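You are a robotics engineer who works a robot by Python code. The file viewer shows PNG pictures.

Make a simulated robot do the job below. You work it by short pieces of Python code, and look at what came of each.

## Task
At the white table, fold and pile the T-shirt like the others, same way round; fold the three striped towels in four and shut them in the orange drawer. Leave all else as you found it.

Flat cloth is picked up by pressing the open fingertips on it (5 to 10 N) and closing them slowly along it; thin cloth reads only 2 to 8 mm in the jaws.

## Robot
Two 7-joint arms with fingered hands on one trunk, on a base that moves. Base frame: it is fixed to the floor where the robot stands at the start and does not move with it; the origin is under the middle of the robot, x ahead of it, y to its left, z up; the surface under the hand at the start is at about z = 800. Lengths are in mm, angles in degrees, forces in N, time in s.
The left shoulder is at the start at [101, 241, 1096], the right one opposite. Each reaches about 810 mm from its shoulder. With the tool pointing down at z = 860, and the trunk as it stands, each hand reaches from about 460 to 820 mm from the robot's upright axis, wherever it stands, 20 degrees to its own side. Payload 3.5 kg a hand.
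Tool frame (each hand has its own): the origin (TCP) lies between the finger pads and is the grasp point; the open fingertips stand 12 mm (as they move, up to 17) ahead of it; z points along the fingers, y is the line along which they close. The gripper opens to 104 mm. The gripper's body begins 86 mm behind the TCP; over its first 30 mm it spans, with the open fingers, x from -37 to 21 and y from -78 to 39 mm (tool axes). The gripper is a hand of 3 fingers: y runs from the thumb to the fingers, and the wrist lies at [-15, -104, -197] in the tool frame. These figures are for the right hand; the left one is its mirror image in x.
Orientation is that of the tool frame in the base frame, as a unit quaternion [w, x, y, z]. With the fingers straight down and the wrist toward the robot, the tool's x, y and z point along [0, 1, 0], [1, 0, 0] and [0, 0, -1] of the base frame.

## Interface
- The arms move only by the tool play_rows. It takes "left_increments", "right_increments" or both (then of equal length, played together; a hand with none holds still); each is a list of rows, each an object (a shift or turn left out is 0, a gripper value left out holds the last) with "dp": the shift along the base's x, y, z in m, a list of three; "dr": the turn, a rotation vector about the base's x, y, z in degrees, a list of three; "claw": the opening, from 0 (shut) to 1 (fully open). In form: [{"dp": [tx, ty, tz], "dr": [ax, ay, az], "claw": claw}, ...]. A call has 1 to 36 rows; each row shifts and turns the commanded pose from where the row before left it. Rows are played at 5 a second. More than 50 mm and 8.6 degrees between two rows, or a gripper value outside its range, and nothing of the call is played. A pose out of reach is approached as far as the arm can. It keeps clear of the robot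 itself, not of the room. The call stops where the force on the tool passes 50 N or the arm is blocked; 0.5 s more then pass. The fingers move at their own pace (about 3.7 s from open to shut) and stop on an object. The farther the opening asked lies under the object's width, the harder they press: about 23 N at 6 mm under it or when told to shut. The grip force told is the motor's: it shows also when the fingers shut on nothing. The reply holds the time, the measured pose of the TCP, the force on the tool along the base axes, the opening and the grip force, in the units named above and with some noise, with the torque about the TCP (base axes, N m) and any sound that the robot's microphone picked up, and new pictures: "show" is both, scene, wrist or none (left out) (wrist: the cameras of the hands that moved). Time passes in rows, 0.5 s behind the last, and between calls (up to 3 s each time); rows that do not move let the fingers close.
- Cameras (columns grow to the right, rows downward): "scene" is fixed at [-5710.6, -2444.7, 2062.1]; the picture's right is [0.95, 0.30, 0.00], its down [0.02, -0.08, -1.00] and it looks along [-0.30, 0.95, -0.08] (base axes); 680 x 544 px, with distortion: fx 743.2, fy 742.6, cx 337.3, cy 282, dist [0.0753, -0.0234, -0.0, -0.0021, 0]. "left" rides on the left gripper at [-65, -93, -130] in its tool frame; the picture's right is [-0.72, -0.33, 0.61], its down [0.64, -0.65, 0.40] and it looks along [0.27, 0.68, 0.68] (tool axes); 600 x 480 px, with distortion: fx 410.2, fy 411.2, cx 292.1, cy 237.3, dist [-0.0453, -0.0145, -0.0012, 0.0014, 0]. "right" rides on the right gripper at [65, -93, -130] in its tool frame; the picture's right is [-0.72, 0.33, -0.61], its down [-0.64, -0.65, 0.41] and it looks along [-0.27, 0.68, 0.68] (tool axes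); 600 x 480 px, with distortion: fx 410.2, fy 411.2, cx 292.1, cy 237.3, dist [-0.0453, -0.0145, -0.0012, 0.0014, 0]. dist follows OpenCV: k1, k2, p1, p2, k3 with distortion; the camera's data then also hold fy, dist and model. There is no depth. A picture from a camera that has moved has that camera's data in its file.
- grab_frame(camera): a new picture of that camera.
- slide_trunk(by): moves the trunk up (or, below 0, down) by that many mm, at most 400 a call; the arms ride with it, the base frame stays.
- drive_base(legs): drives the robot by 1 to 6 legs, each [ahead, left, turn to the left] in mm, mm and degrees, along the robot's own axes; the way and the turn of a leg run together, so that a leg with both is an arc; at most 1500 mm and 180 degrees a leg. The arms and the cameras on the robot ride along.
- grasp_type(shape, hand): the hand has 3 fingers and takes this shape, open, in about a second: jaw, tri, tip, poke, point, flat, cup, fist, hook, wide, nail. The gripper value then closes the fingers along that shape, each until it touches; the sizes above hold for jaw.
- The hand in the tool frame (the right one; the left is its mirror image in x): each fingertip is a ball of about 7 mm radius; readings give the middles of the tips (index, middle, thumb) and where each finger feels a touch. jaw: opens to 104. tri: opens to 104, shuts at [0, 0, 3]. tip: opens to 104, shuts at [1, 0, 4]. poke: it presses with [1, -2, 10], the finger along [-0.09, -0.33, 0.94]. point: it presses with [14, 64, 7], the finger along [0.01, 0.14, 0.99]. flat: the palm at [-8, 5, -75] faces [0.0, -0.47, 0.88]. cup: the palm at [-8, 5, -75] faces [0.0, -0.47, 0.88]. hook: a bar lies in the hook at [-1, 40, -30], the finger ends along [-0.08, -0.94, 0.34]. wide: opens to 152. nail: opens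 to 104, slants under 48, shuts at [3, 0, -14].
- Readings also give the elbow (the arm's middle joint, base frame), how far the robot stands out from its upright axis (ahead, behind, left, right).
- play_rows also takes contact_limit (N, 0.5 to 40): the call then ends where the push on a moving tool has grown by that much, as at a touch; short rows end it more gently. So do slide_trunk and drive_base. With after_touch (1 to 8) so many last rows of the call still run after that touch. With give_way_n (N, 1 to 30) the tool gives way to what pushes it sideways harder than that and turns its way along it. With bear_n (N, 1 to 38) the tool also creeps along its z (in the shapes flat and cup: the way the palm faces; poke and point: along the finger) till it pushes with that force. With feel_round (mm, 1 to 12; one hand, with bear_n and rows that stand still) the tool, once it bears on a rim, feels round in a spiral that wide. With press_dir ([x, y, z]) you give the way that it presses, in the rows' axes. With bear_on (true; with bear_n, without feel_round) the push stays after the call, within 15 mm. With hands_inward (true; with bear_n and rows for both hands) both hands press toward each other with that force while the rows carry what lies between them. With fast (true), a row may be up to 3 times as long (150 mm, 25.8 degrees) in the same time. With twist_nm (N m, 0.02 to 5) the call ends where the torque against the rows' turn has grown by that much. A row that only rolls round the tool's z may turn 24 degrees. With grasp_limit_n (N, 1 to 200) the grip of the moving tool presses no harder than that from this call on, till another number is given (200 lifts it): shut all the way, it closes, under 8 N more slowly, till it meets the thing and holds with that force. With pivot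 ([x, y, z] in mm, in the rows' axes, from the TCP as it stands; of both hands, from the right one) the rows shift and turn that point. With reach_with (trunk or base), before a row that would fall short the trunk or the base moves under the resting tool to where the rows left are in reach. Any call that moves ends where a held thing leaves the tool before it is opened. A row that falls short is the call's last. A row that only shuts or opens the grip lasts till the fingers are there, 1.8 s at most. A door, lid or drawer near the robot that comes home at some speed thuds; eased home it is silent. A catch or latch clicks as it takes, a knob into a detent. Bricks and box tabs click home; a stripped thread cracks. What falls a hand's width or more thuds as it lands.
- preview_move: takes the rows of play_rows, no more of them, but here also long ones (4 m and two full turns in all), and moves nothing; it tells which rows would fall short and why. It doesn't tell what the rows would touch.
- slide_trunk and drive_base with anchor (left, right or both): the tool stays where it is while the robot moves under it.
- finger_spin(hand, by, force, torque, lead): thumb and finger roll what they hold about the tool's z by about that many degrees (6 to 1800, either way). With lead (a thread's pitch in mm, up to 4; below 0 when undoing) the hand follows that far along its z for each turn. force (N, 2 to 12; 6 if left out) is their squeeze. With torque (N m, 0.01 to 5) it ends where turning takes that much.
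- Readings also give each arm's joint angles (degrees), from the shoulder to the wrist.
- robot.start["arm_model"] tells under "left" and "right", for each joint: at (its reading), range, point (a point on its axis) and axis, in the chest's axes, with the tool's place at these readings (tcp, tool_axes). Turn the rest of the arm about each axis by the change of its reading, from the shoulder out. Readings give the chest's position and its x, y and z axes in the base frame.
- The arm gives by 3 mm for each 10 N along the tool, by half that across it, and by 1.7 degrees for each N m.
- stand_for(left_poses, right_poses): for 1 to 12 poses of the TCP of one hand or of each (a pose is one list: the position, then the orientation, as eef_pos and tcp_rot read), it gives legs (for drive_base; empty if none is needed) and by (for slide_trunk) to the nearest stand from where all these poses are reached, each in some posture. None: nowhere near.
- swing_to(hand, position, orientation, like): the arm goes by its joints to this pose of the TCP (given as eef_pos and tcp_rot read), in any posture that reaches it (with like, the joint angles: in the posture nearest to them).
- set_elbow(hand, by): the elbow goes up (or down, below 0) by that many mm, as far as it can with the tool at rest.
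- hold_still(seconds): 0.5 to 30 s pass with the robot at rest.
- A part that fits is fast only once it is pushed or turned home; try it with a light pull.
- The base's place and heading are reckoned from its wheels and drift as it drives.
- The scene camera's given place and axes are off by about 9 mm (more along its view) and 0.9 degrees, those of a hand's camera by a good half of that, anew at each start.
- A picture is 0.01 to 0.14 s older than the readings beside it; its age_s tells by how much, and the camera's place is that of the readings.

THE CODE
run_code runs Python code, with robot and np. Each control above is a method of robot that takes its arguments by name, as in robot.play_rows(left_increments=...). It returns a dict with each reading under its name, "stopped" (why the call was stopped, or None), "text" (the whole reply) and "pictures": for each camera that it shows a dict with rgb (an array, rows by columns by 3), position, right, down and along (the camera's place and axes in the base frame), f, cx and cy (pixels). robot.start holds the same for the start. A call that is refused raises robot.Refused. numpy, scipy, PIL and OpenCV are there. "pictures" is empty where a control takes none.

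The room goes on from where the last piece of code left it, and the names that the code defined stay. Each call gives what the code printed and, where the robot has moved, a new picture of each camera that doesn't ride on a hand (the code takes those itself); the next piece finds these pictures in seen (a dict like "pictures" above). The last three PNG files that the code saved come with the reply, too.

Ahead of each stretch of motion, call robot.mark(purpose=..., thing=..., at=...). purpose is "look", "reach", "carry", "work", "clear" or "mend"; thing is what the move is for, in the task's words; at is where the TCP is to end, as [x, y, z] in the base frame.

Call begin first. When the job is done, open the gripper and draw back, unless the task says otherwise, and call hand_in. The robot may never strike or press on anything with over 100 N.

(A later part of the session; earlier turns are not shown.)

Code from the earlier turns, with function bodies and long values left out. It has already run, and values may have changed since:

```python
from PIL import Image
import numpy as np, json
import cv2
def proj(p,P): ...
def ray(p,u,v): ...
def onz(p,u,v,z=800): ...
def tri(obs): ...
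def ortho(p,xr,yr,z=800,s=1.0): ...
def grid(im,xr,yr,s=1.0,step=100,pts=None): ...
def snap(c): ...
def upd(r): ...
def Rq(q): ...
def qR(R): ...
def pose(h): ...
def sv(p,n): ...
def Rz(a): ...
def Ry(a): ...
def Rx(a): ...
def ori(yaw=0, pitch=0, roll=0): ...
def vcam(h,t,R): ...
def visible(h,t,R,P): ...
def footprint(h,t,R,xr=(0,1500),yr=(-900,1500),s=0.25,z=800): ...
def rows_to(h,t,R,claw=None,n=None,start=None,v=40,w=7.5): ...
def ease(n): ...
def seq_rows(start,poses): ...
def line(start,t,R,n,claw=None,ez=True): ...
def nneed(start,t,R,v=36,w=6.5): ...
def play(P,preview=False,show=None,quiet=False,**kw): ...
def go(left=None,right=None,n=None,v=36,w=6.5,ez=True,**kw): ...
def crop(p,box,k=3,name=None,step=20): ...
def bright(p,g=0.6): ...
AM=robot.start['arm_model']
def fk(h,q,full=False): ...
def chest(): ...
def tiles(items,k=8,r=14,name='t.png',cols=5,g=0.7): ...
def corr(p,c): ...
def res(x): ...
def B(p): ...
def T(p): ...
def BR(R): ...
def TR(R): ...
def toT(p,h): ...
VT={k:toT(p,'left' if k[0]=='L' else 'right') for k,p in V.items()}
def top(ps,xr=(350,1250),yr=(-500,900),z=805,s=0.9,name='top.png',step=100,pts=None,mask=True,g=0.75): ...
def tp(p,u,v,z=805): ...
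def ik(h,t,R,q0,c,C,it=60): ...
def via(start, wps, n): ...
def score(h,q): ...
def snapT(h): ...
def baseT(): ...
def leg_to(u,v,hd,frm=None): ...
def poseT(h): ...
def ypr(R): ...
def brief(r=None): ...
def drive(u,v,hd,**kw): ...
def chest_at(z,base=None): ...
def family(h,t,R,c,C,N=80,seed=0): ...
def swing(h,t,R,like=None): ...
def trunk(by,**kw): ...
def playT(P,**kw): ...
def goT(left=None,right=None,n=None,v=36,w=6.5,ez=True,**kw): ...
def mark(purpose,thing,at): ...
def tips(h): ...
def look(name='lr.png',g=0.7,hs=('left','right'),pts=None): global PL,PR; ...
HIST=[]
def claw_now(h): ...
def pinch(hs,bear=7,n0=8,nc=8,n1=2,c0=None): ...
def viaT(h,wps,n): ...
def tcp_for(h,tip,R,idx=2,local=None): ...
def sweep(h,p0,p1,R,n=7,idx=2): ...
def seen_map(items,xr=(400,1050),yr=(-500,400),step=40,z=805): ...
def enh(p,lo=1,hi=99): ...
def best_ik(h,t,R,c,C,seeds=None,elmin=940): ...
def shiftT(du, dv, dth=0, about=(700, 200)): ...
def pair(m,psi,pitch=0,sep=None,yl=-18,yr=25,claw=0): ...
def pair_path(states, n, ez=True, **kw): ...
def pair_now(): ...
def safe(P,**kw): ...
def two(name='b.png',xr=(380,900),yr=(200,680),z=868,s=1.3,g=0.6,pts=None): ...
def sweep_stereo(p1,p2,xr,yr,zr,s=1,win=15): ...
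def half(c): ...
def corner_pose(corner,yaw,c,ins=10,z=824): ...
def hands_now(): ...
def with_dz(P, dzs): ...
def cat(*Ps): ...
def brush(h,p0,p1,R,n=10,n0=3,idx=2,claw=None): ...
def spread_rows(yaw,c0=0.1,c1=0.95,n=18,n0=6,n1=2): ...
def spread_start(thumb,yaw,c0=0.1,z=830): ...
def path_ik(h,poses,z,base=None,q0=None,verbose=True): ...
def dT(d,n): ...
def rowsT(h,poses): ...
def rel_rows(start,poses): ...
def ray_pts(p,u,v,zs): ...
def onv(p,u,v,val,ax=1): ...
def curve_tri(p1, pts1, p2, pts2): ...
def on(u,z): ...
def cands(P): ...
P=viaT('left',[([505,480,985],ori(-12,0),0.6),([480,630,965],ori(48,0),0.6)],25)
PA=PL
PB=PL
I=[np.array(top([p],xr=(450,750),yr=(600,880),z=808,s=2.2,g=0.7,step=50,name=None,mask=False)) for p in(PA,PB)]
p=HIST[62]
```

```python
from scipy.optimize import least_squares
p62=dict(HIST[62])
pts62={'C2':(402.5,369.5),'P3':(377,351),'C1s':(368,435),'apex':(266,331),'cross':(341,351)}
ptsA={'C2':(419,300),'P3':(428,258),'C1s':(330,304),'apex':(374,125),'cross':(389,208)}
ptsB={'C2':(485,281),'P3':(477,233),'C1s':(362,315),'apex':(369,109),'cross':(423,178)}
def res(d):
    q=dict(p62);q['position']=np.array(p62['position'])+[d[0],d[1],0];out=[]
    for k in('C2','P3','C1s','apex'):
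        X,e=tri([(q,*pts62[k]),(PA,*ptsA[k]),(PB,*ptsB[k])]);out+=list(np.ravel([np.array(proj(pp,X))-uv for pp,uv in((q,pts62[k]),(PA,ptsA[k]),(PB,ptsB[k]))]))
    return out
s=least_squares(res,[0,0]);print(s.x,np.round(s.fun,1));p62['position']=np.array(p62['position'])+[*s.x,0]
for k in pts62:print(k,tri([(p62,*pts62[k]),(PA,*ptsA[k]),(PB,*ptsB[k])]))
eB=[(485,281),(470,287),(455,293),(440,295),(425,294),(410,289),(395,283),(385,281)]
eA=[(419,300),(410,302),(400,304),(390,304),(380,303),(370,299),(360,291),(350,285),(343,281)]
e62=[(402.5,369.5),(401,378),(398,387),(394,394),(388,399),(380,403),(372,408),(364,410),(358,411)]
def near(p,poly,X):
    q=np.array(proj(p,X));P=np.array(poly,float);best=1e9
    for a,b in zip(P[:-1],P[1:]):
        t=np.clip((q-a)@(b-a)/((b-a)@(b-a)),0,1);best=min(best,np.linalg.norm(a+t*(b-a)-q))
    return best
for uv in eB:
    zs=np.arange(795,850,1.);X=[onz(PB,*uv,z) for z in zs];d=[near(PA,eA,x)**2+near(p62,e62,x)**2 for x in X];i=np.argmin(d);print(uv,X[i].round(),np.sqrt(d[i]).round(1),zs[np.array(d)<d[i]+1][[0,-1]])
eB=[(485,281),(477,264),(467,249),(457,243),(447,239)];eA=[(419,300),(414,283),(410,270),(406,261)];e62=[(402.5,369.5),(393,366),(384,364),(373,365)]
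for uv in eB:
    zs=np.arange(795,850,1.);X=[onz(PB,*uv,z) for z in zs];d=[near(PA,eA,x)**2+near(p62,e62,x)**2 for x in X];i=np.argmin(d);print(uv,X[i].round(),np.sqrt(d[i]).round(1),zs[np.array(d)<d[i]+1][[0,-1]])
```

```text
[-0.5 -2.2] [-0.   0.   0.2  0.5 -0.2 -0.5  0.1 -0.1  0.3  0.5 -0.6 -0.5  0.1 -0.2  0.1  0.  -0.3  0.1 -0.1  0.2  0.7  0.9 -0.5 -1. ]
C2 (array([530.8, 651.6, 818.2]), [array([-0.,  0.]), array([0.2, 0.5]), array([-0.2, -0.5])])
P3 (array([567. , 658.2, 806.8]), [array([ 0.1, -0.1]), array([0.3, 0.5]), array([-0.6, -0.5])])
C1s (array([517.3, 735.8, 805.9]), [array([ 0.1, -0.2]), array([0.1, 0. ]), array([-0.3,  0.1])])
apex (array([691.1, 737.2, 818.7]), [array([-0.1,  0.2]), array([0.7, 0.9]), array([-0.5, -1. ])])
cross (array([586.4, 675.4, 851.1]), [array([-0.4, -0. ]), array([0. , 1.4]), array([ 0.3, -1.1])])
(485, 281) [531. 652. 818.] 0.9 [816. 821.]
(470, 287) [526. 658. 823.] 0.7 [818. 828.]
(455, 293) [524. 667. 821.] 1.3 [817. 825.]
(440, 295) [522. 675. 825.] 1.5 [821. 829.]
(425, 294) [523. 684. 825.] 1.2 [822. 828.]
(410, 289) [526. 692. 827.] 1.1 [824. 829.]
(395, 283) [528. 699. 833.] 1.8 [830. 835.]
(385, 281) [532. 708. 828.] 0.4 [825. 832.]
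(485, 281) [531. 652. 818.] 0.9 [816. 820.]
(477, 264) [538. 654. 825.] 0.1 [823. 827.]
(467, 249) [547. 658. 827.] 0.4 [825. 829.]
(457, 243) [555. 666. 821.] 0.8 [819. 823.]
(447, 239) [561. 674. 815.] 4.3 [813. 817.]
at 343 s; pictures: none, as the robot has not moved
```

```python
Rg=ori(3,35);tg=np.array([534,665,826.])
P=viaT('left',[([490,680,885],ori(12,25),0.3),(tg-Rg.apply([0,0,25]),Rg,0.3),(tg,Rg,0.3)],16)
path_ik('left',[(q[0],q[1]) for q in P[::3]+[P[-1]]],1219)
r=playT({'left':P},preview=True)
print([vcam('left',q[0],q[1])['position'].round().tolist() for q in P[::3]])
print([onz(PB,u,v,z).round() for z in(750,800) for u,v in[(60,400),(170,410),(20,470),(200,480)]])
print(tri([(PA,108,408),(PB,128,444)]))
```

```text
[480. 698. 923.] [34.  1. -0.] err 0 [ 68.  78. -85. 140.  31. -87. 102.] [ 237.  885. 1175.]
[478. 697. 916.] [28.  8. -1.] err 8 [ 66.  79. -89. 141.  19. -82. 102.] [ 228.  887. 1174.]
[479. 692. 904.] [21. 16. -1.] err 11 [ 61.  80. -95. 141.  -2. -76. 105.] [ 217.  889. 1168.]
[490. 680. 885.] [12. 25. -0.] err 0 [  55.   78. -100.  139.  -23.  -74.  109.] [ 219.  885. 1153.]
[512. 666. 857.] [ 5. 33. -0.] err 0 [  51.   73. -102.  128.  -40.  -69.  117.] [ 231.  876. 1129.]
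[534. 665. 826.] [ 3. 35.  0.] err 0 [  49.   68. -103.  118.  -45.  -66.  122.] [ 246.  864. 1109.]
[534. 665. 826.] [ 3. 35.  0.] err 0 [  49.   68. -103.  118.  -45.  -66.  122.] [ 246.  864. 1109.]
every row is in reach
left fingertips at the last pose, as now bent (base frame): [[415.0, 757.0, 844.0], [410.0, 773.0, 844.0], [352.0, 745.0, 801.0]]
[[437.0, 592.0, 1052.0], [411.0, 591.0, 1034.0], [383.0, 590.0, 1005.0], [368.0, 588.0, 963.0], [369.0, 589.0, 916.0], [387.0, 592.0, 879.0]]
[array([ 413., 1275.,  750.]), array([432., 998., 750.]), array([ 300., 1340.,  750.]), array([377., 927., 750.]), array([ 419., 1161.,  800.]), array([435., 931., 800.]), array([ 324., 1216.,  800.]), array([388., 872., 800.])]
(array([ 443.8,  609. , 1039.8]), [array([-2.7, -2.2]), array([17.4, 10.5])])
at 343 s; pictures: scene
```

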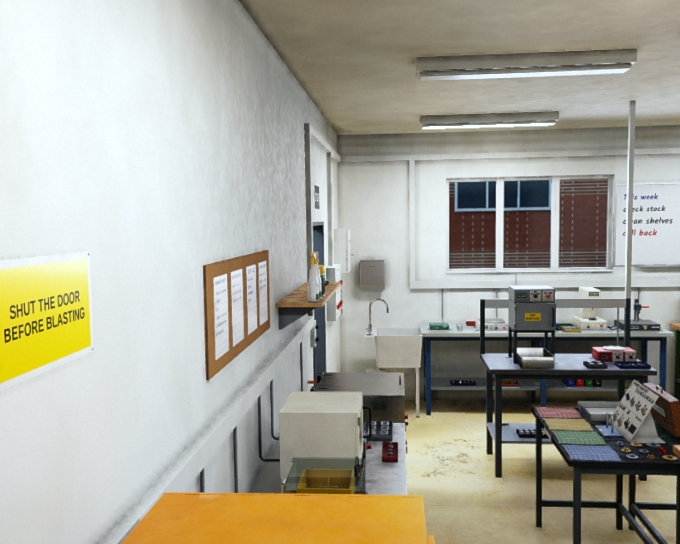

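```python
mark('reach','pink striped towel',tg)
P=viaT('left',[([496,680,885],ori(12,24),0.3),(tg-Rg.apply([0,0,22]),Rg,0.3)],13)
r=safe({'left':P});look('a.png',hs=('left',),pts=[[531,652,818],[522,675,825],[547,658,827],[567,658,807]]);print(tips('left'))
crop(bright(PL,.7),(200,160,480,440),3,'c.png')
```

```text
left [521.6 664.7 844.4] ypr [ 2.7 34.9  0.2] F [-0.4 -1.3 -1.5] w 30.2 gf 0.0 q [50, 70, -102, 122, -44, -67, 119] elb [ 231.  872. 1117.]
right [668.4 148.2 904.5] ypr [ 8.3 -5.3  0.1] F [0.  0.1 0.3] w 50.6 gf 0.0 q [57, 35, -50, 90, 41, -75, 32] elb [ 359.  -38. 1066.]
t 346.9 base [ 89.4 355.7  -0.1] trunk [-313.0, 441.0] chest [ 126.7  358.3 1219. ] tilt 6.7 out [650.0, 240.0, 580.0, 480.0]
   left joints allow a turn about the tool's z of [300.0, -110.0]
[[542.9 659.8 854.3]
 [540.8 677.2 854. ]
 [503.4 663.3 829.3]]
at 347 s; pictures: scene, a.png, c.png
```

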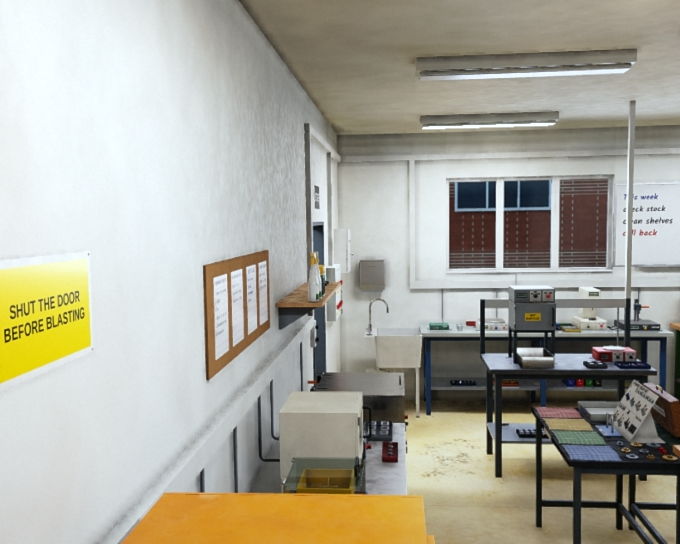

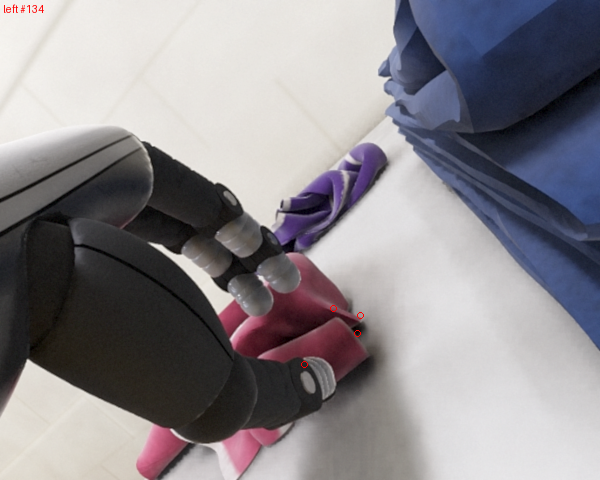

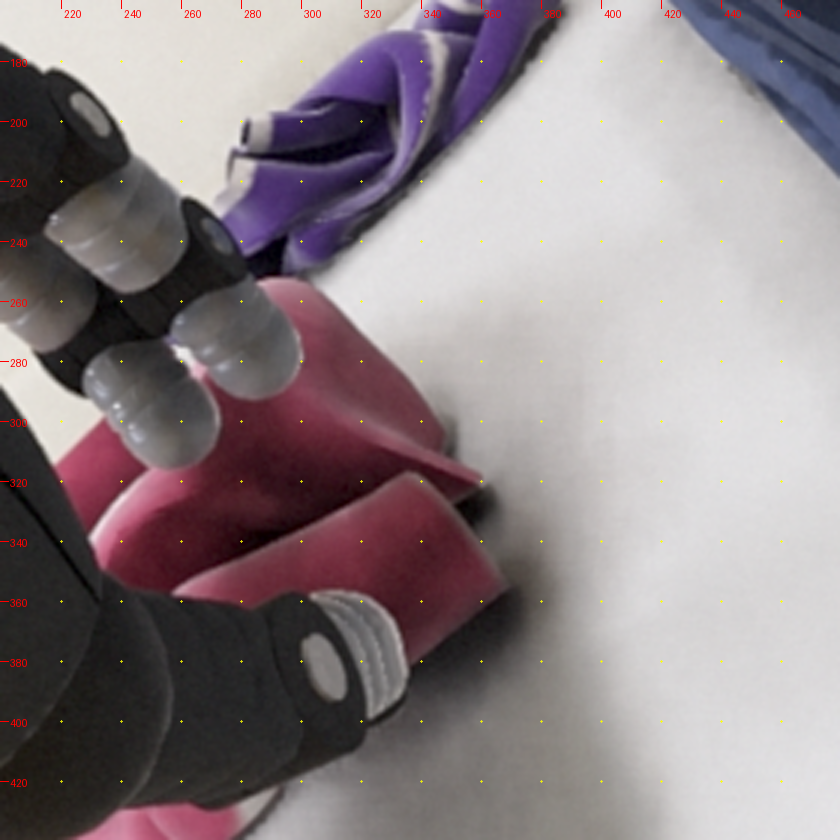

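```python
PC=PL
print(tri([(PA,419,300),(PB,485,281),(PC,368,355)]))
print(tri([(PA,428,258),(PB,477,233),(PC,360,320)]))
print(tri([(PA,410,270),(PB,467,249),(PC,337,317)]))
curve_tri(PC,[(368,355),(350,370),(337,380)],PB,[(485,281),(470,287),(455,293),(440,295),(425,294),(410,289),(395,283),(385,281)])
curve_tri(PC,[(368,355),(352,335),(337,317)],PB,[(485,281),(477,264),(467,249),(457,243),(447,239)])
crop(bright(PL,.6),(120,330,400,480),4,'c.png')
```

```text
(array([534.4, 656.4, 805.6]), [array([ 2., -0.]), array([-3. ,  1.5]), array([ 0.1, -1.7])])
(array([567.9, 659.4, 804.5]), [array([0.2, 0.4]), array([-1.5,  0. ]), array([ 1.3, -1. ])])
(array([550.8, 661.3, 821.2]), [array([1.7, 1.3]), array([-2.2, -0.9]), array([-0.5, -0.4])])
(368, 355) [534. 657. 805.] 0.5
(350, 370) [531. 667. 806.] 0.2
(337, 380) [529. 673. 807.] 0.4
(368, 355) [566. 670. 786.] 0.1
(352, 335) [558. 665. 805.] 0.1
(337, 317) [551. 661. 821.] 0.1
at 347 s; pictures: c.png
```

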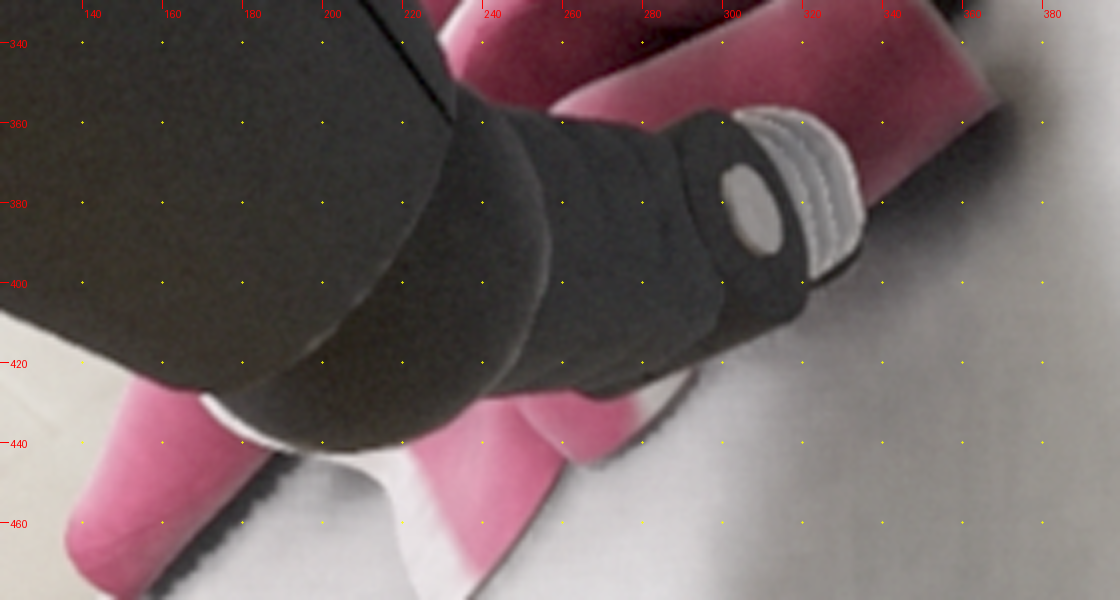

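```python
Rg=ori(3,20)
P=viaT('left',[([533,665,832],ori(3,26),0.27),([539,665,819.5],Rg,0.27)],7)
r=safe({'left':P},contact_limit=6);print(tips('left'))
r=playT({'left':line(poseT('left'),[541,665,816.5],ori(3,16),6,0.0,False)},grasp_limit_n=200);print(tips('left'))
look('a.png',hs=('left',))
```

```text
left [538.5 665.2 819.8] ypr [ 3.2 20.  -0.2] F [-0.  -0.5  0. ] w 27.9 gf 0.0 q [57, 68, -100, 119, -18, -56, 107] elb [ 249.  869. 1125.]
right [668.4 148.4 904.6] ypr [ 8.3 -5.3  0.1] F [0.  0.1 0.3] w 50.6 gf 0.0 q [57, 35, -50, 90, 41, -75, 32] elb [ 359.  -38. 1066.]
t 348.7 base [ 89.4 355.7  -0.1] trunk [-313.0, 441.0] chest [ 126.7  358.3 1219. ] tilt 6.7 out [650.0, 240.0, 580.0, 470.0]
   left joints allow a turn about the tool's z of [310.0, -110.0]
[[560.5 661.1 823.6]
 [559.5 677.6 823.3]
 [519.  664.3 809.7]]
left [541.2 664.9 816.7] ypr [ 3.  16.1  0.2] F [-0.3 -0.3 -0.2] w 0.0 gf 23.2 q [60, 68, -99, 119, -11, -54, 102] elb [ 255.  867. 1128.]
right [668.5 148.3 904.5] ypr [ 8.3 -5.3  0.1] F [0.1 0.4 0.1] w 50.6 gf 0.1 q [57, 35, -50, 90, 41, -75, 32] elb [ 359.  -38. 1066.]
t 350.4 base [ 89.4 355.7  -0.1] trunk [-313.0, 441.0] chest [ 126.8  358.3 1219. ] tilt 6.7 out [650.0, 240.0, 580.0, 480.0]
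   left joints allow a turn about the tool's z of [320.0, -110.0]
[[544.6 658.4 814.2]
 [544.7 676.4 812.7]
 [532.2 664.5 809.2]]
at 350 s; pictures: scene, a.png
```

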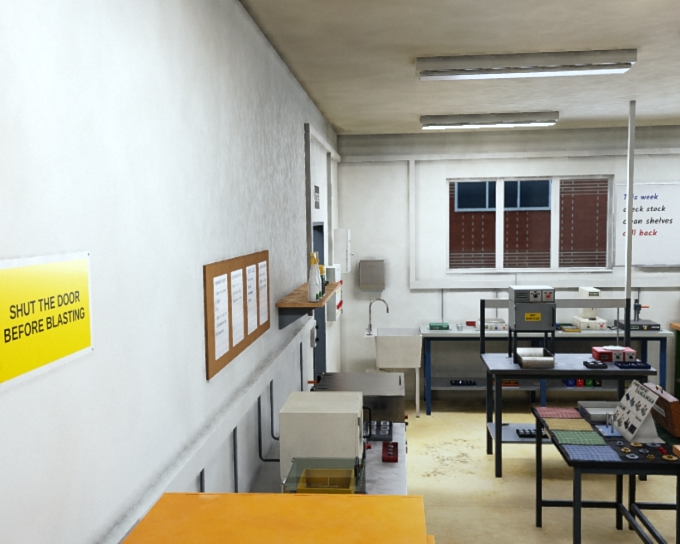

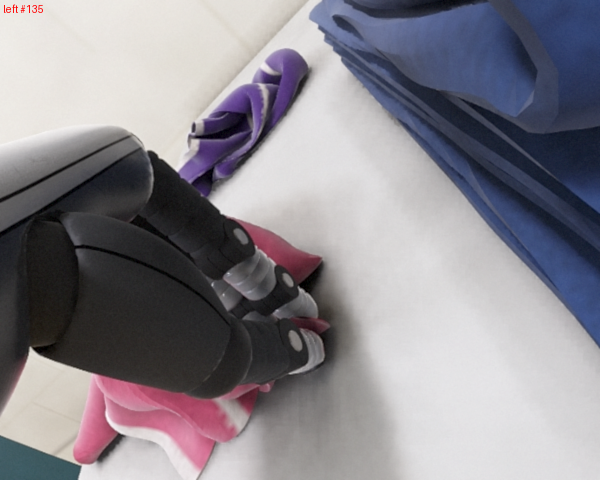

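```python
mark('carry','pink striped towel',[560,690,900])
r=goT(left=([545,680,880],ori(3,12),0.0),n=7)
look('a.png',hs=('left',));crop(bright(PL,.7),(200,240,440,480),3,'c.png')
```

```text
left [544.8 680.2 879.4] ypr [ 3.2 11.9 -0.1] F [-0.3 -0.3 -0.4] w 0.0 gf 23.2 q [69, 75, -96, 126, 10, -53, 87] elb [ 237.  884. 1165.]
right [668.5 148.3 904.5] ypr [ 8.3 -5.3  0.1] F [0.1 0.3 0. ] w 50.6 gf 0.1 q [57, 35, -50, 90, 41, -75, 32] elb [ 359.  -38. 1066.]
t 352.5 base [ 89.4 355.7  -0.1] trunk [-313.0, 441.0] chest [ 126.8  358.3 1218.9] tilt 6.7 out [650.0, 240.0, 590.0, 480.0]
   left joints allow a turn about the tool's z of [30.0, -110.0]
at 352 s; pictures: scene, a.png, c.png
```

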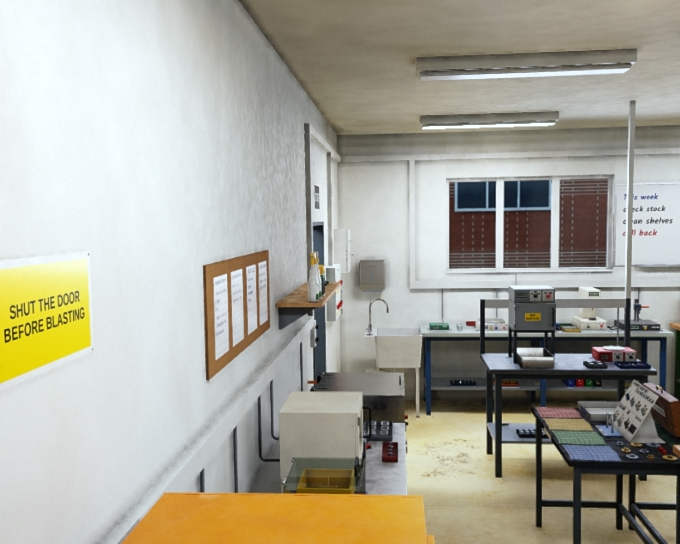

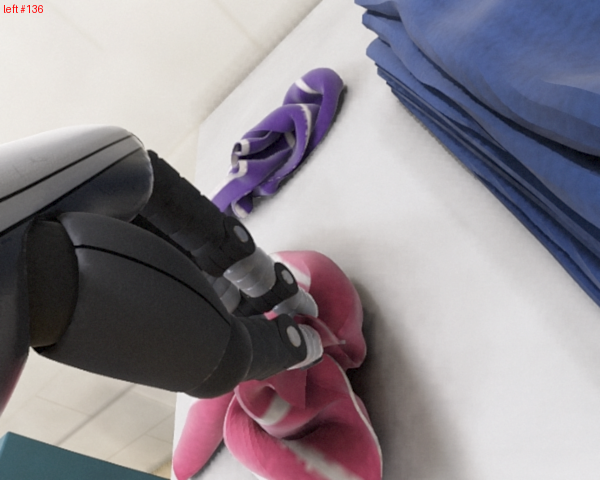

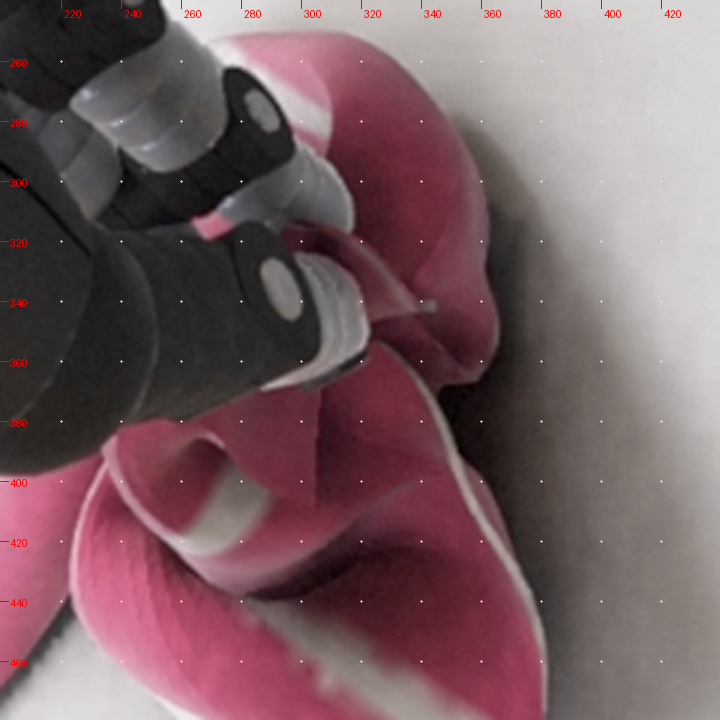

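```python
b=baseT()
def rel(x,y,z): 
    b=baseT();return Rz(b[2]).apply([x,y,z])+[b[0],b[1],0]
PLp=viaT('left',[([565,705,1050],ori(3,20),0),([590,690,1250],ori(0,42),0),(rel(530,230,1345),ori(-15,55),0),(rel(530,90,1345),ori(-25,55),0)],34)
PRp=viaT('right',[(rel(490,-250,1010),ori(0,10,80),0.6)],34)
r=playT({'left':PLp,'right':PRp},preview=True)
print(max(np.linalg.norm(a['dp']) for a in seq_rows(poseT('left'),PLp)))
path_ik('left',[(q[0],q[1]) for q in PLp[::4]+[PLp[-1]]]+[(rel(530,90,1230),ori(-25,45))],1219)
path_ik('right',[(q[0],q[1]) for q in PRp[::6]+[PRp[-1]]]+[(rel(520,-100,950),ori(0,0,90)),(rel(520,30,950),ori(0,0,90)),(rel(520,30,950),ori(-30,0,90)),(rel(520,30,950),ori(-60,0,90))],1219)
print(AM['right']['range'])
```

```text
every row is in reach
left fingertips at the last pose, as now bent (base frame): [[518.0, 550.0, 1345.0], [520.0, 569.0, 1342.0], [512.0, 557.0, 1335.0]]
right fingertips at the last pose, as now bent (base frame): [[580.0, 229.0, 1021.0], [583.0, 227.0, 1004.0], [517.0, 213.0, 1003.0]]
0.024716638875973737
[546. 682. 890.] [ 3. 12. -0.] err 0 [ 69.  78. -96. 128.  10. -53.  87.] [ 235.  885. 1172.]
[553. 691. 946.] [ 3. 15. -0.] err 0 [ 75.  83. -92. 133.  18. -54.  81.] [ 216.  892. 1192.]
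[ 562.  701. 1021.] [ 3. 19. -0.] err 0 [ 83.  88. -86. 136.  31. -55.  72.] [ 195.  896. 1209.]
[ 571.  711. 1112.] [ 2. 27. -0.] err 0 [ 91.  92. -79. 137.  41. -55.  64.] [ 174.  898. 1221.]
[ 582.  705. 1208.] [ 1. 37. -0.] err 0 [ 99.  91. -71. 136.  46. -57.  61.] [ 179.  898. 1227.]
[ 602.  661. 1293.] [-5. 47. -1.] err 0 [104.  82. -66. 132.  47. -57.  59.] [ 223.  891. 1237.]
[ 619.  589. 1344.] [-14.  55.  -0.] err 0 [106.  71. -64. 128.  43. -53.  61.] [ 276.  872. 1248.]
[ 623.  515. 1353.] [-20.  55.   0.] err 0 [107.  59. -65. 127.  40. -57.  64.] [ 328.  841. 1260.]
[ 620.  456. 1347.] [-24.  55.  -0.] err 0 [106.  50. -66. 126.  35. -59.  67.] [ 363.  811. 1264.]
[ 620.  445. 1345.] [-25.  55.  -0.] err 0 [106.  48. -66. 126.  34. -60.  67.] [ 370.  804. 1264.]
[ 620.  445. 1230.] [-25.  45.  -0.] err 0 [ 97.  51. -72. 131.  29. -61.  70.] [ 367.  812. 1226.]
[667. 148. 906.] [ 8. -5.  1.] err 0 [ 56.  36. -50.  92.  42. -75.  33.] [ 360.  -46. 1065.]
[654. 141. 921.] [ 9. -2. 13.] err 0 [ 51.  42. -43.  97.  52. -68.  33.] [ 333.  -74. 1062.]
[637. 133. 942.] [ 8.  1. 28.] err 0 [ 42.  49. -34. 100.  67. -57.  30.] [ 294. -103. 1060.]
[617. 123. 965.] [ 6.  5. 45.] err 0 [ 31.  54. -25. 100.  89. -46.  19.] [ 253. -123. 1057.]
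[598. 114. 987.] [ 4.  8. 62.] err 0 [ 19.  53. -14.  98. 112. -42.   5.] [ 220. -122. 1040.]
[ 584.  107. 1004.] [ 1. 10. 75.] err 0 [ 12.  48.  -6.  96. 125. -45.  -4.] [ 199. -108. 1017.]
[ 579.  105. 1010.] [-0. 10. 80.] err 0 [ 10.  46.  -3.  96. 129. -46.  -6.] [ 193. -100. 1007.]
[609. 255. 950.] [ 0. -0. 90.] err 0 [ 19.  29. -23.  89. 121. -33.  -0.] [237. -22. 959.]
[609. 385. 950.] [ 0. -0. 90.] err 0 [ 26.  19. -39.  88. 109. -17.   8.] [271.  34. 950.]
[609. 385. 950.] [-30.  -0.  90.] err 0 [ 27.  20. -60. 100. 121.  36.  -4.] [266.  33. 948.]
[609. 385. 950.] [-60.   0.  90.] err 0 [ 20.   0. -59.  91. 105.  67.  -8.] [239. 138. 927.]
[[-66.0, 170.0], [-23.0, 147.0], [-147.0, 147.0], [2.0, 144.0], [-164.0, 164.0], [-115.0, 115.0], [-172.0, 172.0]]
at 352 s; pictures: scene
```

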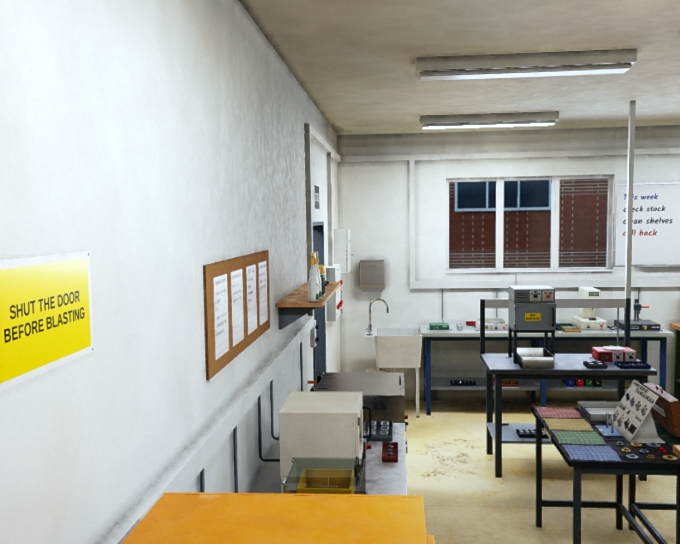

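```python
mark('carry','pink striped towel',[730,210,1300])
PLp=viaT('left',[([565,705,1050],ori(3,20),0),([590,695,1230],ori(0,40),0),([605,660,1330],ori(-8,52),0)],22)
PRp=viaT('right',[(rel(490,-230,1040),ori(0,10,80),0.6)],22)
r=safe({'left':PLp,'right':PRp})
look()
```

```text
left [ 605.3  659.9 1330.3] ypr [-8.1 52.1  0.1] F [-1.  -3.  -2.3] w 0.0 gf 23.4 q [108, 80, -68, 128, 47, -51, 57] elb [ 221.  891. 1244.]
right [ 578.6  123.5 1039.8] ypr [ 0.  10.1 79.8] F [ 0.5  1.7 -1.8] w 60.9 gf 0.1 q [12, 43, 0, 100, 120, -46, 5] elb [ 195.  -90. 1001.]
t 357.2 base [ 89.4 355.7  -0.1] trunk [-313.0, 441.0] chest [ 126.7  358.2 1219.4] tilt 6.7 out [560.0, 240.0, 600.0, 520.0]
   left joints allow a turn about the tool's z of [210.0, -120.0]
   right joints allow a turn about the tool's z of [160.0, -100.0]
at 359 s; pictures: scene, lr.png
```

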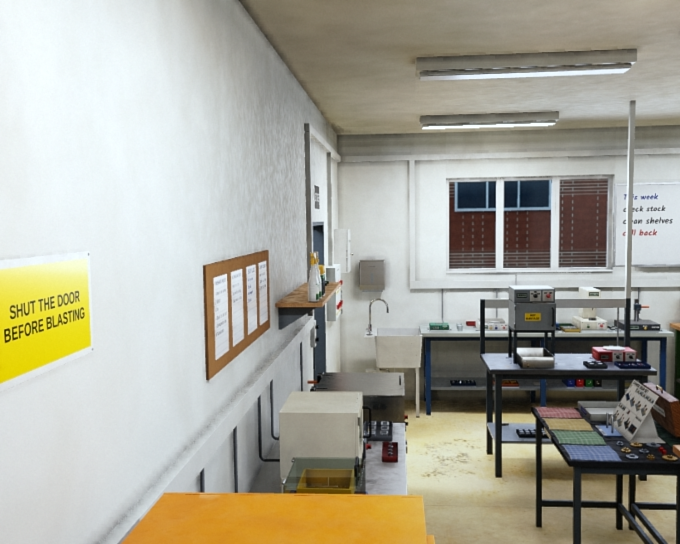

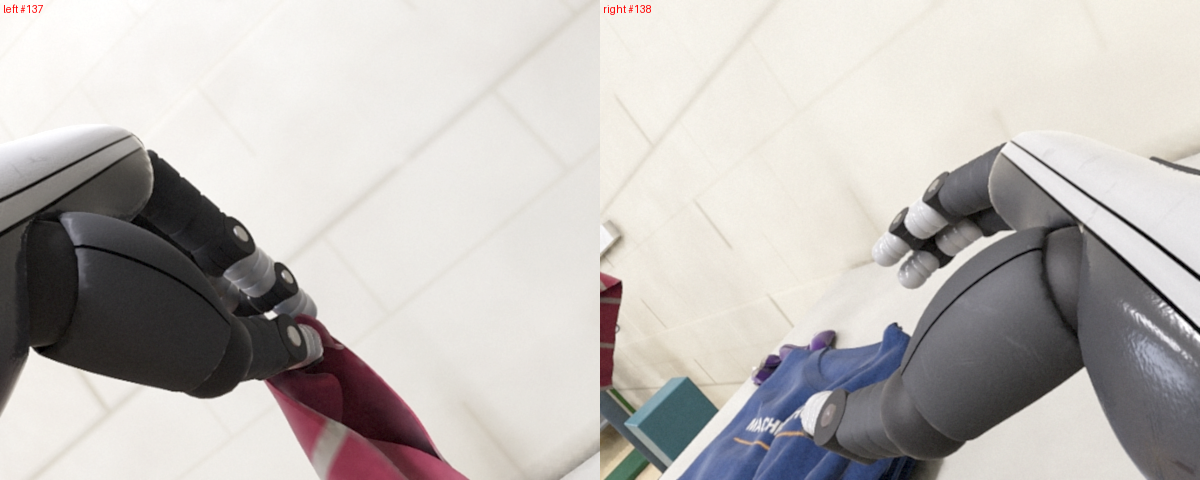

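```python
def onv(p,u,v,y):
    d=ray(p,u,v);o=np.array(p['position']);return o+d*(y-o[1])/d[1]
def onu(p,u,v,x):
    d=ray(p,u,v);o=np.array(p['position']);return o+d*(x-o[0])/d[0]
for uv in[(21,282),(12,385),(0,272)]:print(onv(PR,*uv,660).round(),onv(PR,*uv,720).round())
def upright(p,at,W=600,H=700,f=500,g=0.7):
    # the picture re-rendered as by an upright camera at the same place looking at 'at'
    o=np.array(p['position']);a=np.array(at,float)-o;a/=np.linalg.norm(a);rt=np.cross(a,[0,0,1]);rt/=np.linalg.norm(rt);dn=np.cross(a,rt)
    x,y=np.meshgrid((np.arange(W)-W/2)/f,(np.arange(H)-H/2)/f);Pw=o+300*(a+x[...,None]*rt+y[...,None]*dn)
    u,v=proj(p,Pw);im=cv2.remap(bright(p,g)['rgb'],u.astype('f4'),v.astype('f4'),cv2.INTER_CUBIC)
    return dict(rgb=im,position=o,right=rt,down=dn,along=a,f=f,fy=f,cx=W/2,cy=H/2,dist=[0,0,0,0,0],hand=p['hand'])
for t,R in[(rel(490,-230,1040),ori(0,10,80)),(rel(450,-230,1040),ori(0,10,90)),(rel(430,-230,1040),ori(20,10,90)),(rel(430,-230,1040),ori(20,30,70)),(rel(420,-200,1040),ori(10,30,90))]:
    p=vcam('right',t,R);print([np.round(proj(p,rel(560,60,z))).tolist() for z in(1280,1150,1000,900)],visible('right',t,R,[rel(560,60,z) for z in(1280,1150,1000,900)]))
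```

```text
[ 696.  660. 1112.] [ 716.  720. 1112.]
[ 600.  660. 1009.] [ 611.  720. 1000.]
[ 683.  660. 1139.] [ 702.  720. 1142.]
[[-63.0, 108.0], [31.0, 228.0], [132.0, 348.0], [191.0, 416.0]] [False  True  True  True]
[[13.0, 153.0], [100.0, 247.0], [197.0, 347.0], [257.0, 409.0]] [ True  True  True False]
[[112.0, 83.0], [191.0, 172.0], [277.0, 269.0], [331.0, 329.0]] [ True  True  True False]
[[175.0, 56.0], [203.0, 168.0], [236.0, 293.0], [257.0, 373.0]] [ True  True  True  True]
[[177.0, 129.0], [225.0, 225.0], [284.0, 343.0], [326.0, 425.0]] [ True  True  True False]
at 359 s; pictures: none, as the robot has not moved
```

```python
r=safe({'left':viaT('left',[(rel(540,190,1345),ori(-16,55),0),(rel(540,70,1345),ori(-25,55),0)],12),'right':viaT('right',[(rel(420,-210,1050),ori(10,28,85),0.6)],12)})
look('a.png');PR0=PR
r=drive(195,100,0)
look()
U=upright(PR,rel(540,70,1150));Image.fromarray(U['rgb']).save('c.png')
```

```text
left [ 629.6  424.3 1345. ] ypr [-25.2  54.9   0.5] F [-0.3 -2.8 -2.5] w 0.0 gf 23.5 q [108, 43, -70, 121, 32, -59, 69] elb [ 377.  787. 1275.]
right [ 509.4  145.8 1049.8] ypr [ 9.5 27.9 85.3] F [ 1.   1.3 -2.1] w 60.9 gf 0.1 q [6, 32, 8, 101, 131, -63, -17] elb [174. -45. 963.]
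t 364.7 base [ 89.4 355.7  -0.1] trunk [-313.0, 441.0] chest [ 126.7  358.1 1219.7] tilt 6.7 out [570.0, 240.0, 500.0, 480.0]
   left joints allow a turn about the tool's z of [40.0, -120.0]
   right joints allow a turn about the tool's z of [200.0, -90.0]
left [ 734.5  176.3 1344.4] ypr [-25.2  54.9   0.5] F [-0.4 -2.9 -2.4] w 0.0 gf 22.7 q [108, 44, -70, 121, 32, -59, 69] elb [ 480.  539. 1274.]
right [ 614.8 -103.  1049.8] ypr [10.3 27.9 85.3] F [ 1.1  1.7 -1. ] w 60.9 gf 0.1 q [7, 32, 8, 100, 131, -64, -17] elb [ 282. -295.  964.]
t 368.9 base [189.6 110.1   0.5] trunk [-314.0, 440.0] chest [ 232.   108.3 1219.7] tilt 6.7 out [570.0, 240.0, 500.0, 480.0]
at 371 s; pictures: scene, a.png, lr.png, c.png
```

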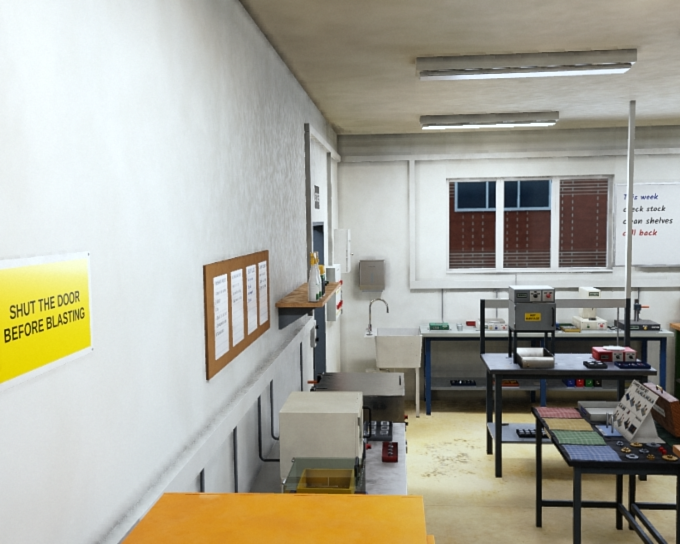

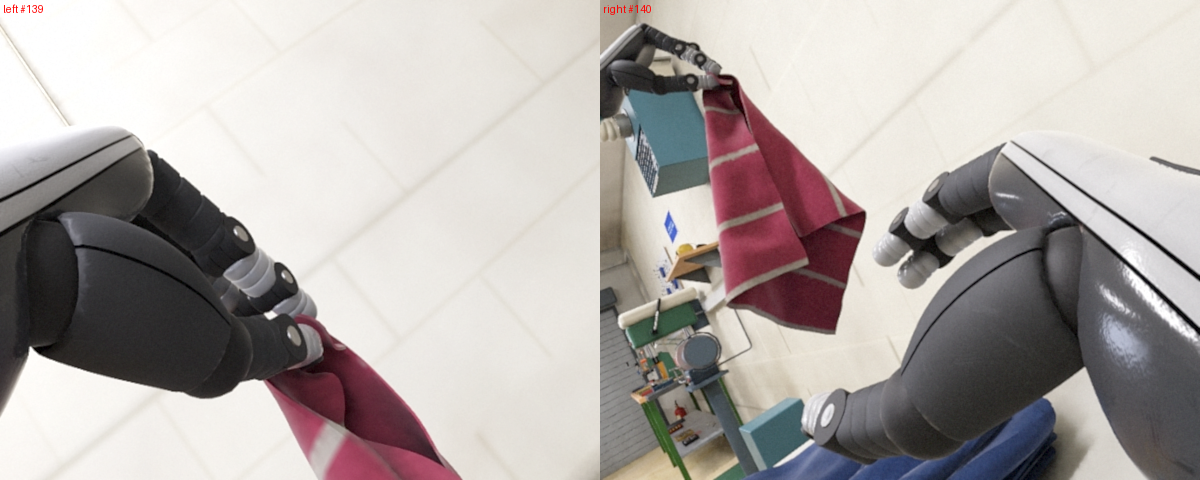

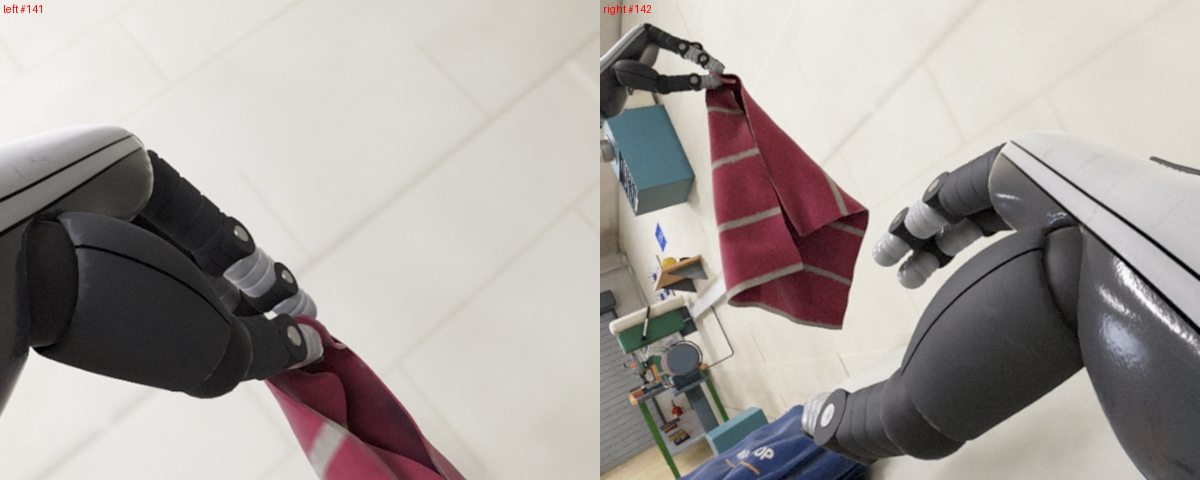

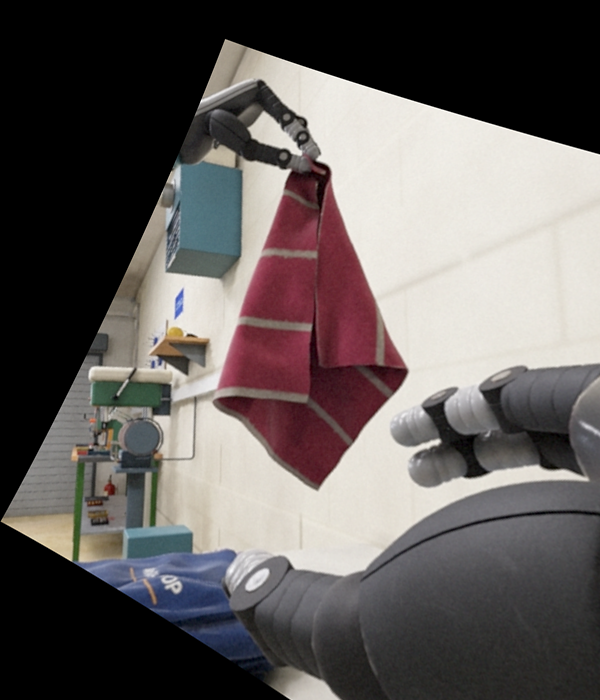

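```python
crop(bright(PR,.55),(80,50,290,340),4,'a.png');crop(bright(PL,.55),(240,280,480,480),4,'c.png');crop(bright(PR,.5),(90,50,170,130),10,'d.png',step=10)
print(PR['position'],tips('left'))
```

```text
[ 526.8 -249.2 1074.1] [[ 737.2  168.9 1345.5]
 [ 743.3  186.2 1341.8]
 [ 732.   176.4 1334.8]]
at 371 s; pictures: a.png, c.png, d.png
```

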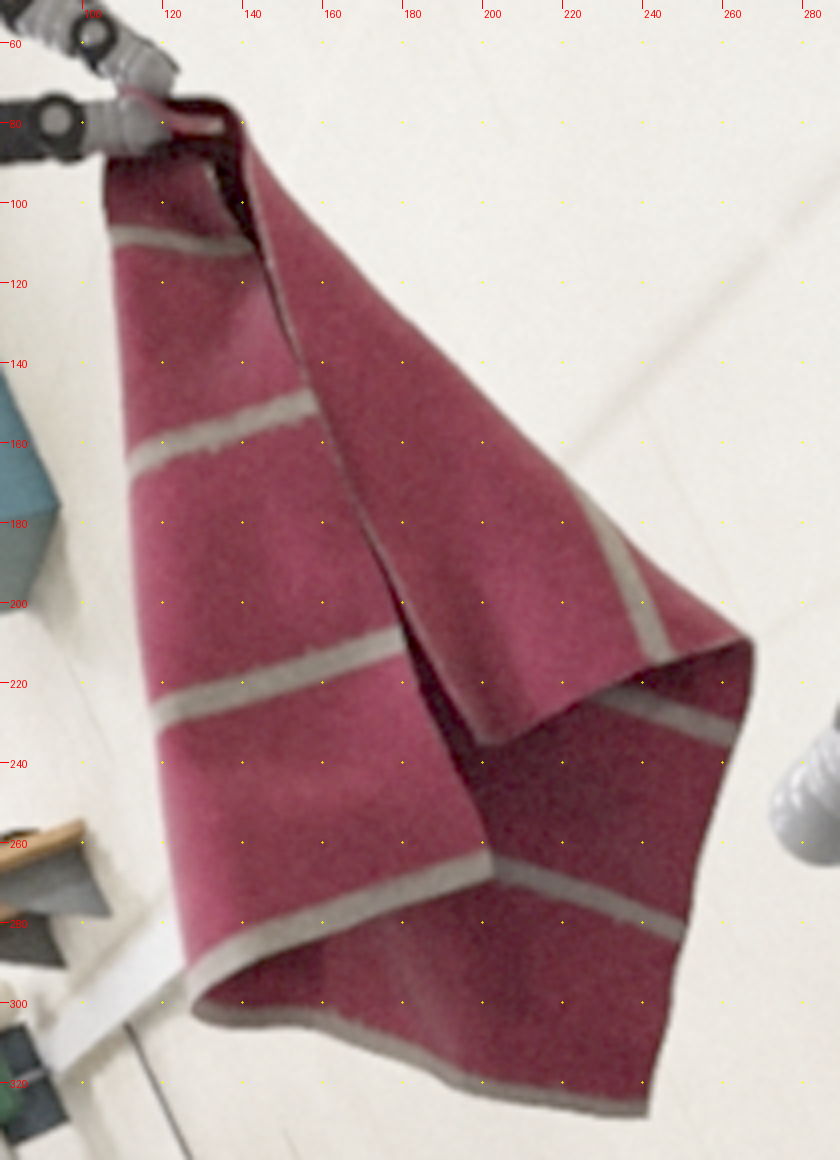

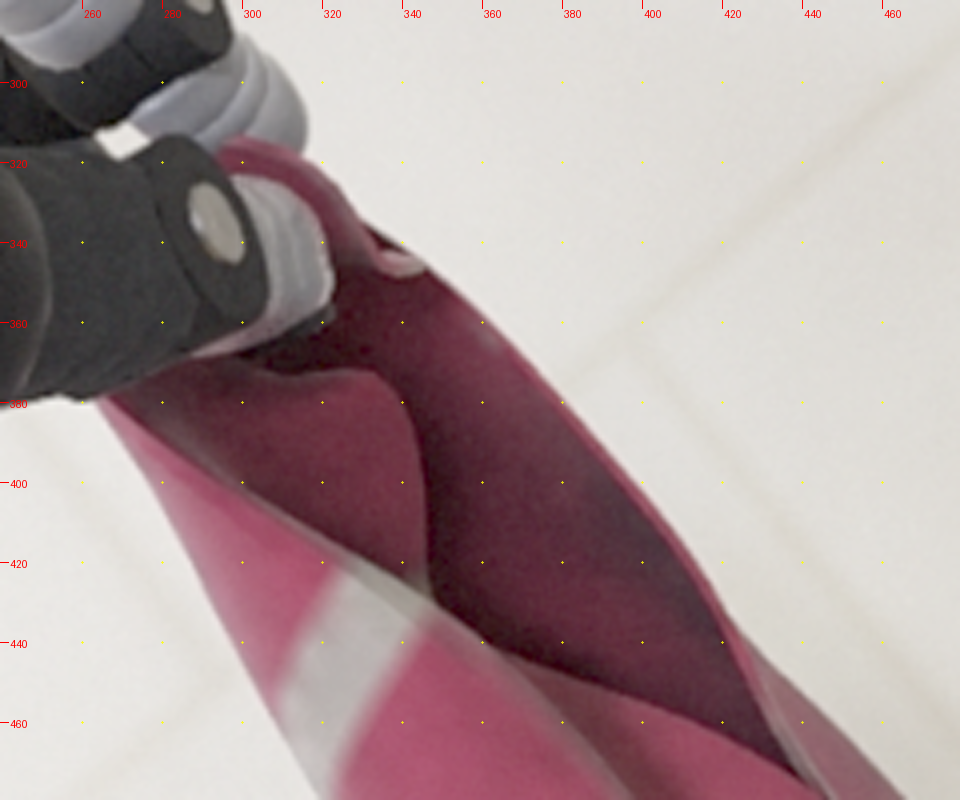

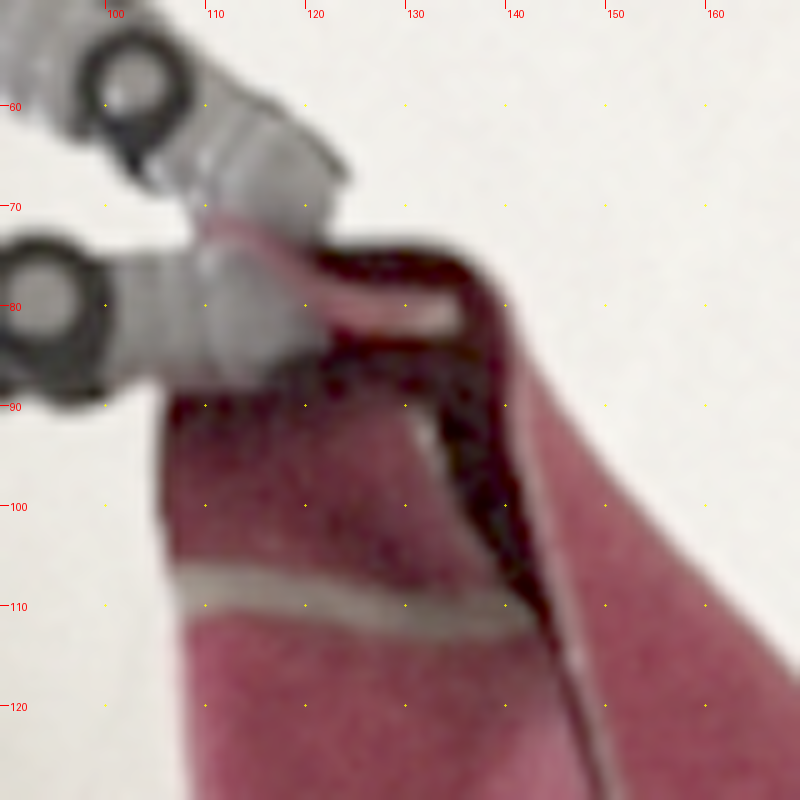

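```python
o=np.array(PR['position']);Ah=np.array([737,176,1338.])
for nm,uv in[('B',(202,268)),('D',(202,236)),('C',(241,328)),('silB',(128,302)),('silD',(267,210))]:
    d=ray(PR,*uv);print(nm,[((o+d*t).round().tolist(),int(np.linalg.norm(o+d*t-Ah))) for t in(400,440,480,520)])
Bg=np.array([700,130,1100.])
Rg=ori(12,0,115);zz=Rg.apply([0,0,1]);print(zz)
path_ik('right',[(Bg-zz*d,Rg) for d in(200,120,60,0)],1219)
for d in(200,120,60,0):
    p=vcam('right',Bg-zz*d,Rg);print(d,np.round(proj(p,Bg)),np.round(proj(p,Bg+[-40,60,0])))
```

```text
B [([699.0, 111.0, 1096.0], 253), ([717.0, 147.0, 1098.0], 242), ([734.0, 183.0, 1100.0], 237), ([751.0, 219.0, 1103.0], 239)]
D [([710.0, 103.0, 1124.0], 228), ([728.0, 138.0, 1128.0], 213), ([746.0, 174.0, 1133.0], 204), ([765.0, 209.0, 1138.0], 204)]
C [([707.0, 105.0, 1029.0], 318), ([725.0, 141.0, 1024.0], 316), ([743.0, 176.0, 1020.0], 318), ([761.0, 212.0, 1015.0], 325)]
silB [([631.0, 136.0, 1096.0], 267), ([642.0, 175.0, 1098.0], 258), ([652.0, 213.0, 1100.0], 255), ([663.0, 252.0, 1103.0], 258)]
silD [([767.0, 68.0, 1120.0], 245), ([791.0, 99.0, 1124.0], 233), ([815.0, 131.0, 1129.0], 227), ([839.0, 163.0, 1134.0], 228)]
[-0.2  0.9  0.4]
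[ 738.  -47. 1015.] [ 12.  -0. 115.] err 0 [ 30.  21. -11.  64. 138. -65.   0.] [ 396. -231.  967.]
[ 723.   24. 1049.] [ 12.  -0. 115.] err 0 [ 26.  18. -16.  80. 133. -51.   6.] [ 380. -215.  954.]
[ 711.   77. 1075.] [ 12.  -0. 115.] err 0 [ 26.  16. -21.  88. 129. -41.  10.] [ 380. -201.  950.]
[ 700.  130. 1100.] [ 12.  -0. 115.] err 0 [ 28.  13. -28.  94. 123. -31.  15.] [ 389. -186.  950.]
200 [126. 389.] [112. 445.]
120 [168. 371.] [146. 441.]
60 [215. 350.] [183. 436.]
0 [285. 319.] [234. 428.]
at 371 s; pictures: none, as the robot has not moved
```

```python
Bg=np.array([695,150,1100.])
mark('reach','pink striped towel: second corner',Bg)
tl=poseT('left')[0]
r=safe({'left':line(poseT('left'),tl,ori(-48,55),12,0),'right':line(poseT('right'),Bg-zz*190,Rg,12,0.55)})
robot.hold_still(seconds=0.5)
look();PR1=PR;crop(bright(PR,.55),(0,200,300,480),3,'c.png')
```

```text
left [ 734.7  176.6 1345. ] ypr [-47.9  55.1   0.2] F [ 0.2 -3.2 -2.7] w 0.0 gf 23.0 q [110, 52, -77, 110, 65, -22, 39] elb [ 451.  569. 1274.]
right [ 730.4  -18.2 1019.3] ypr [ 11.9   0.  114.8] F [ 1.   2.3 -2.3] w 56.3 gf 0.1 q [28, 17, -10, 69, 133, -62, 2] elb [ 386. -216.  958.]
t 374.5 base [189.8 109.7   0.5] trunk [-314.0, 440.0] chest [ 232.1  108.1 1219.7] tilt 6.7 out [610.0, 240.0, 530.0, 380.0]
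   left joints allow a turn about the tool's z of [0.0, -150.0]
   right joints allow a turn about the tool's z of [100.0, -50.0]
at 375 s; pictures: scene, lr.png, c.png
```

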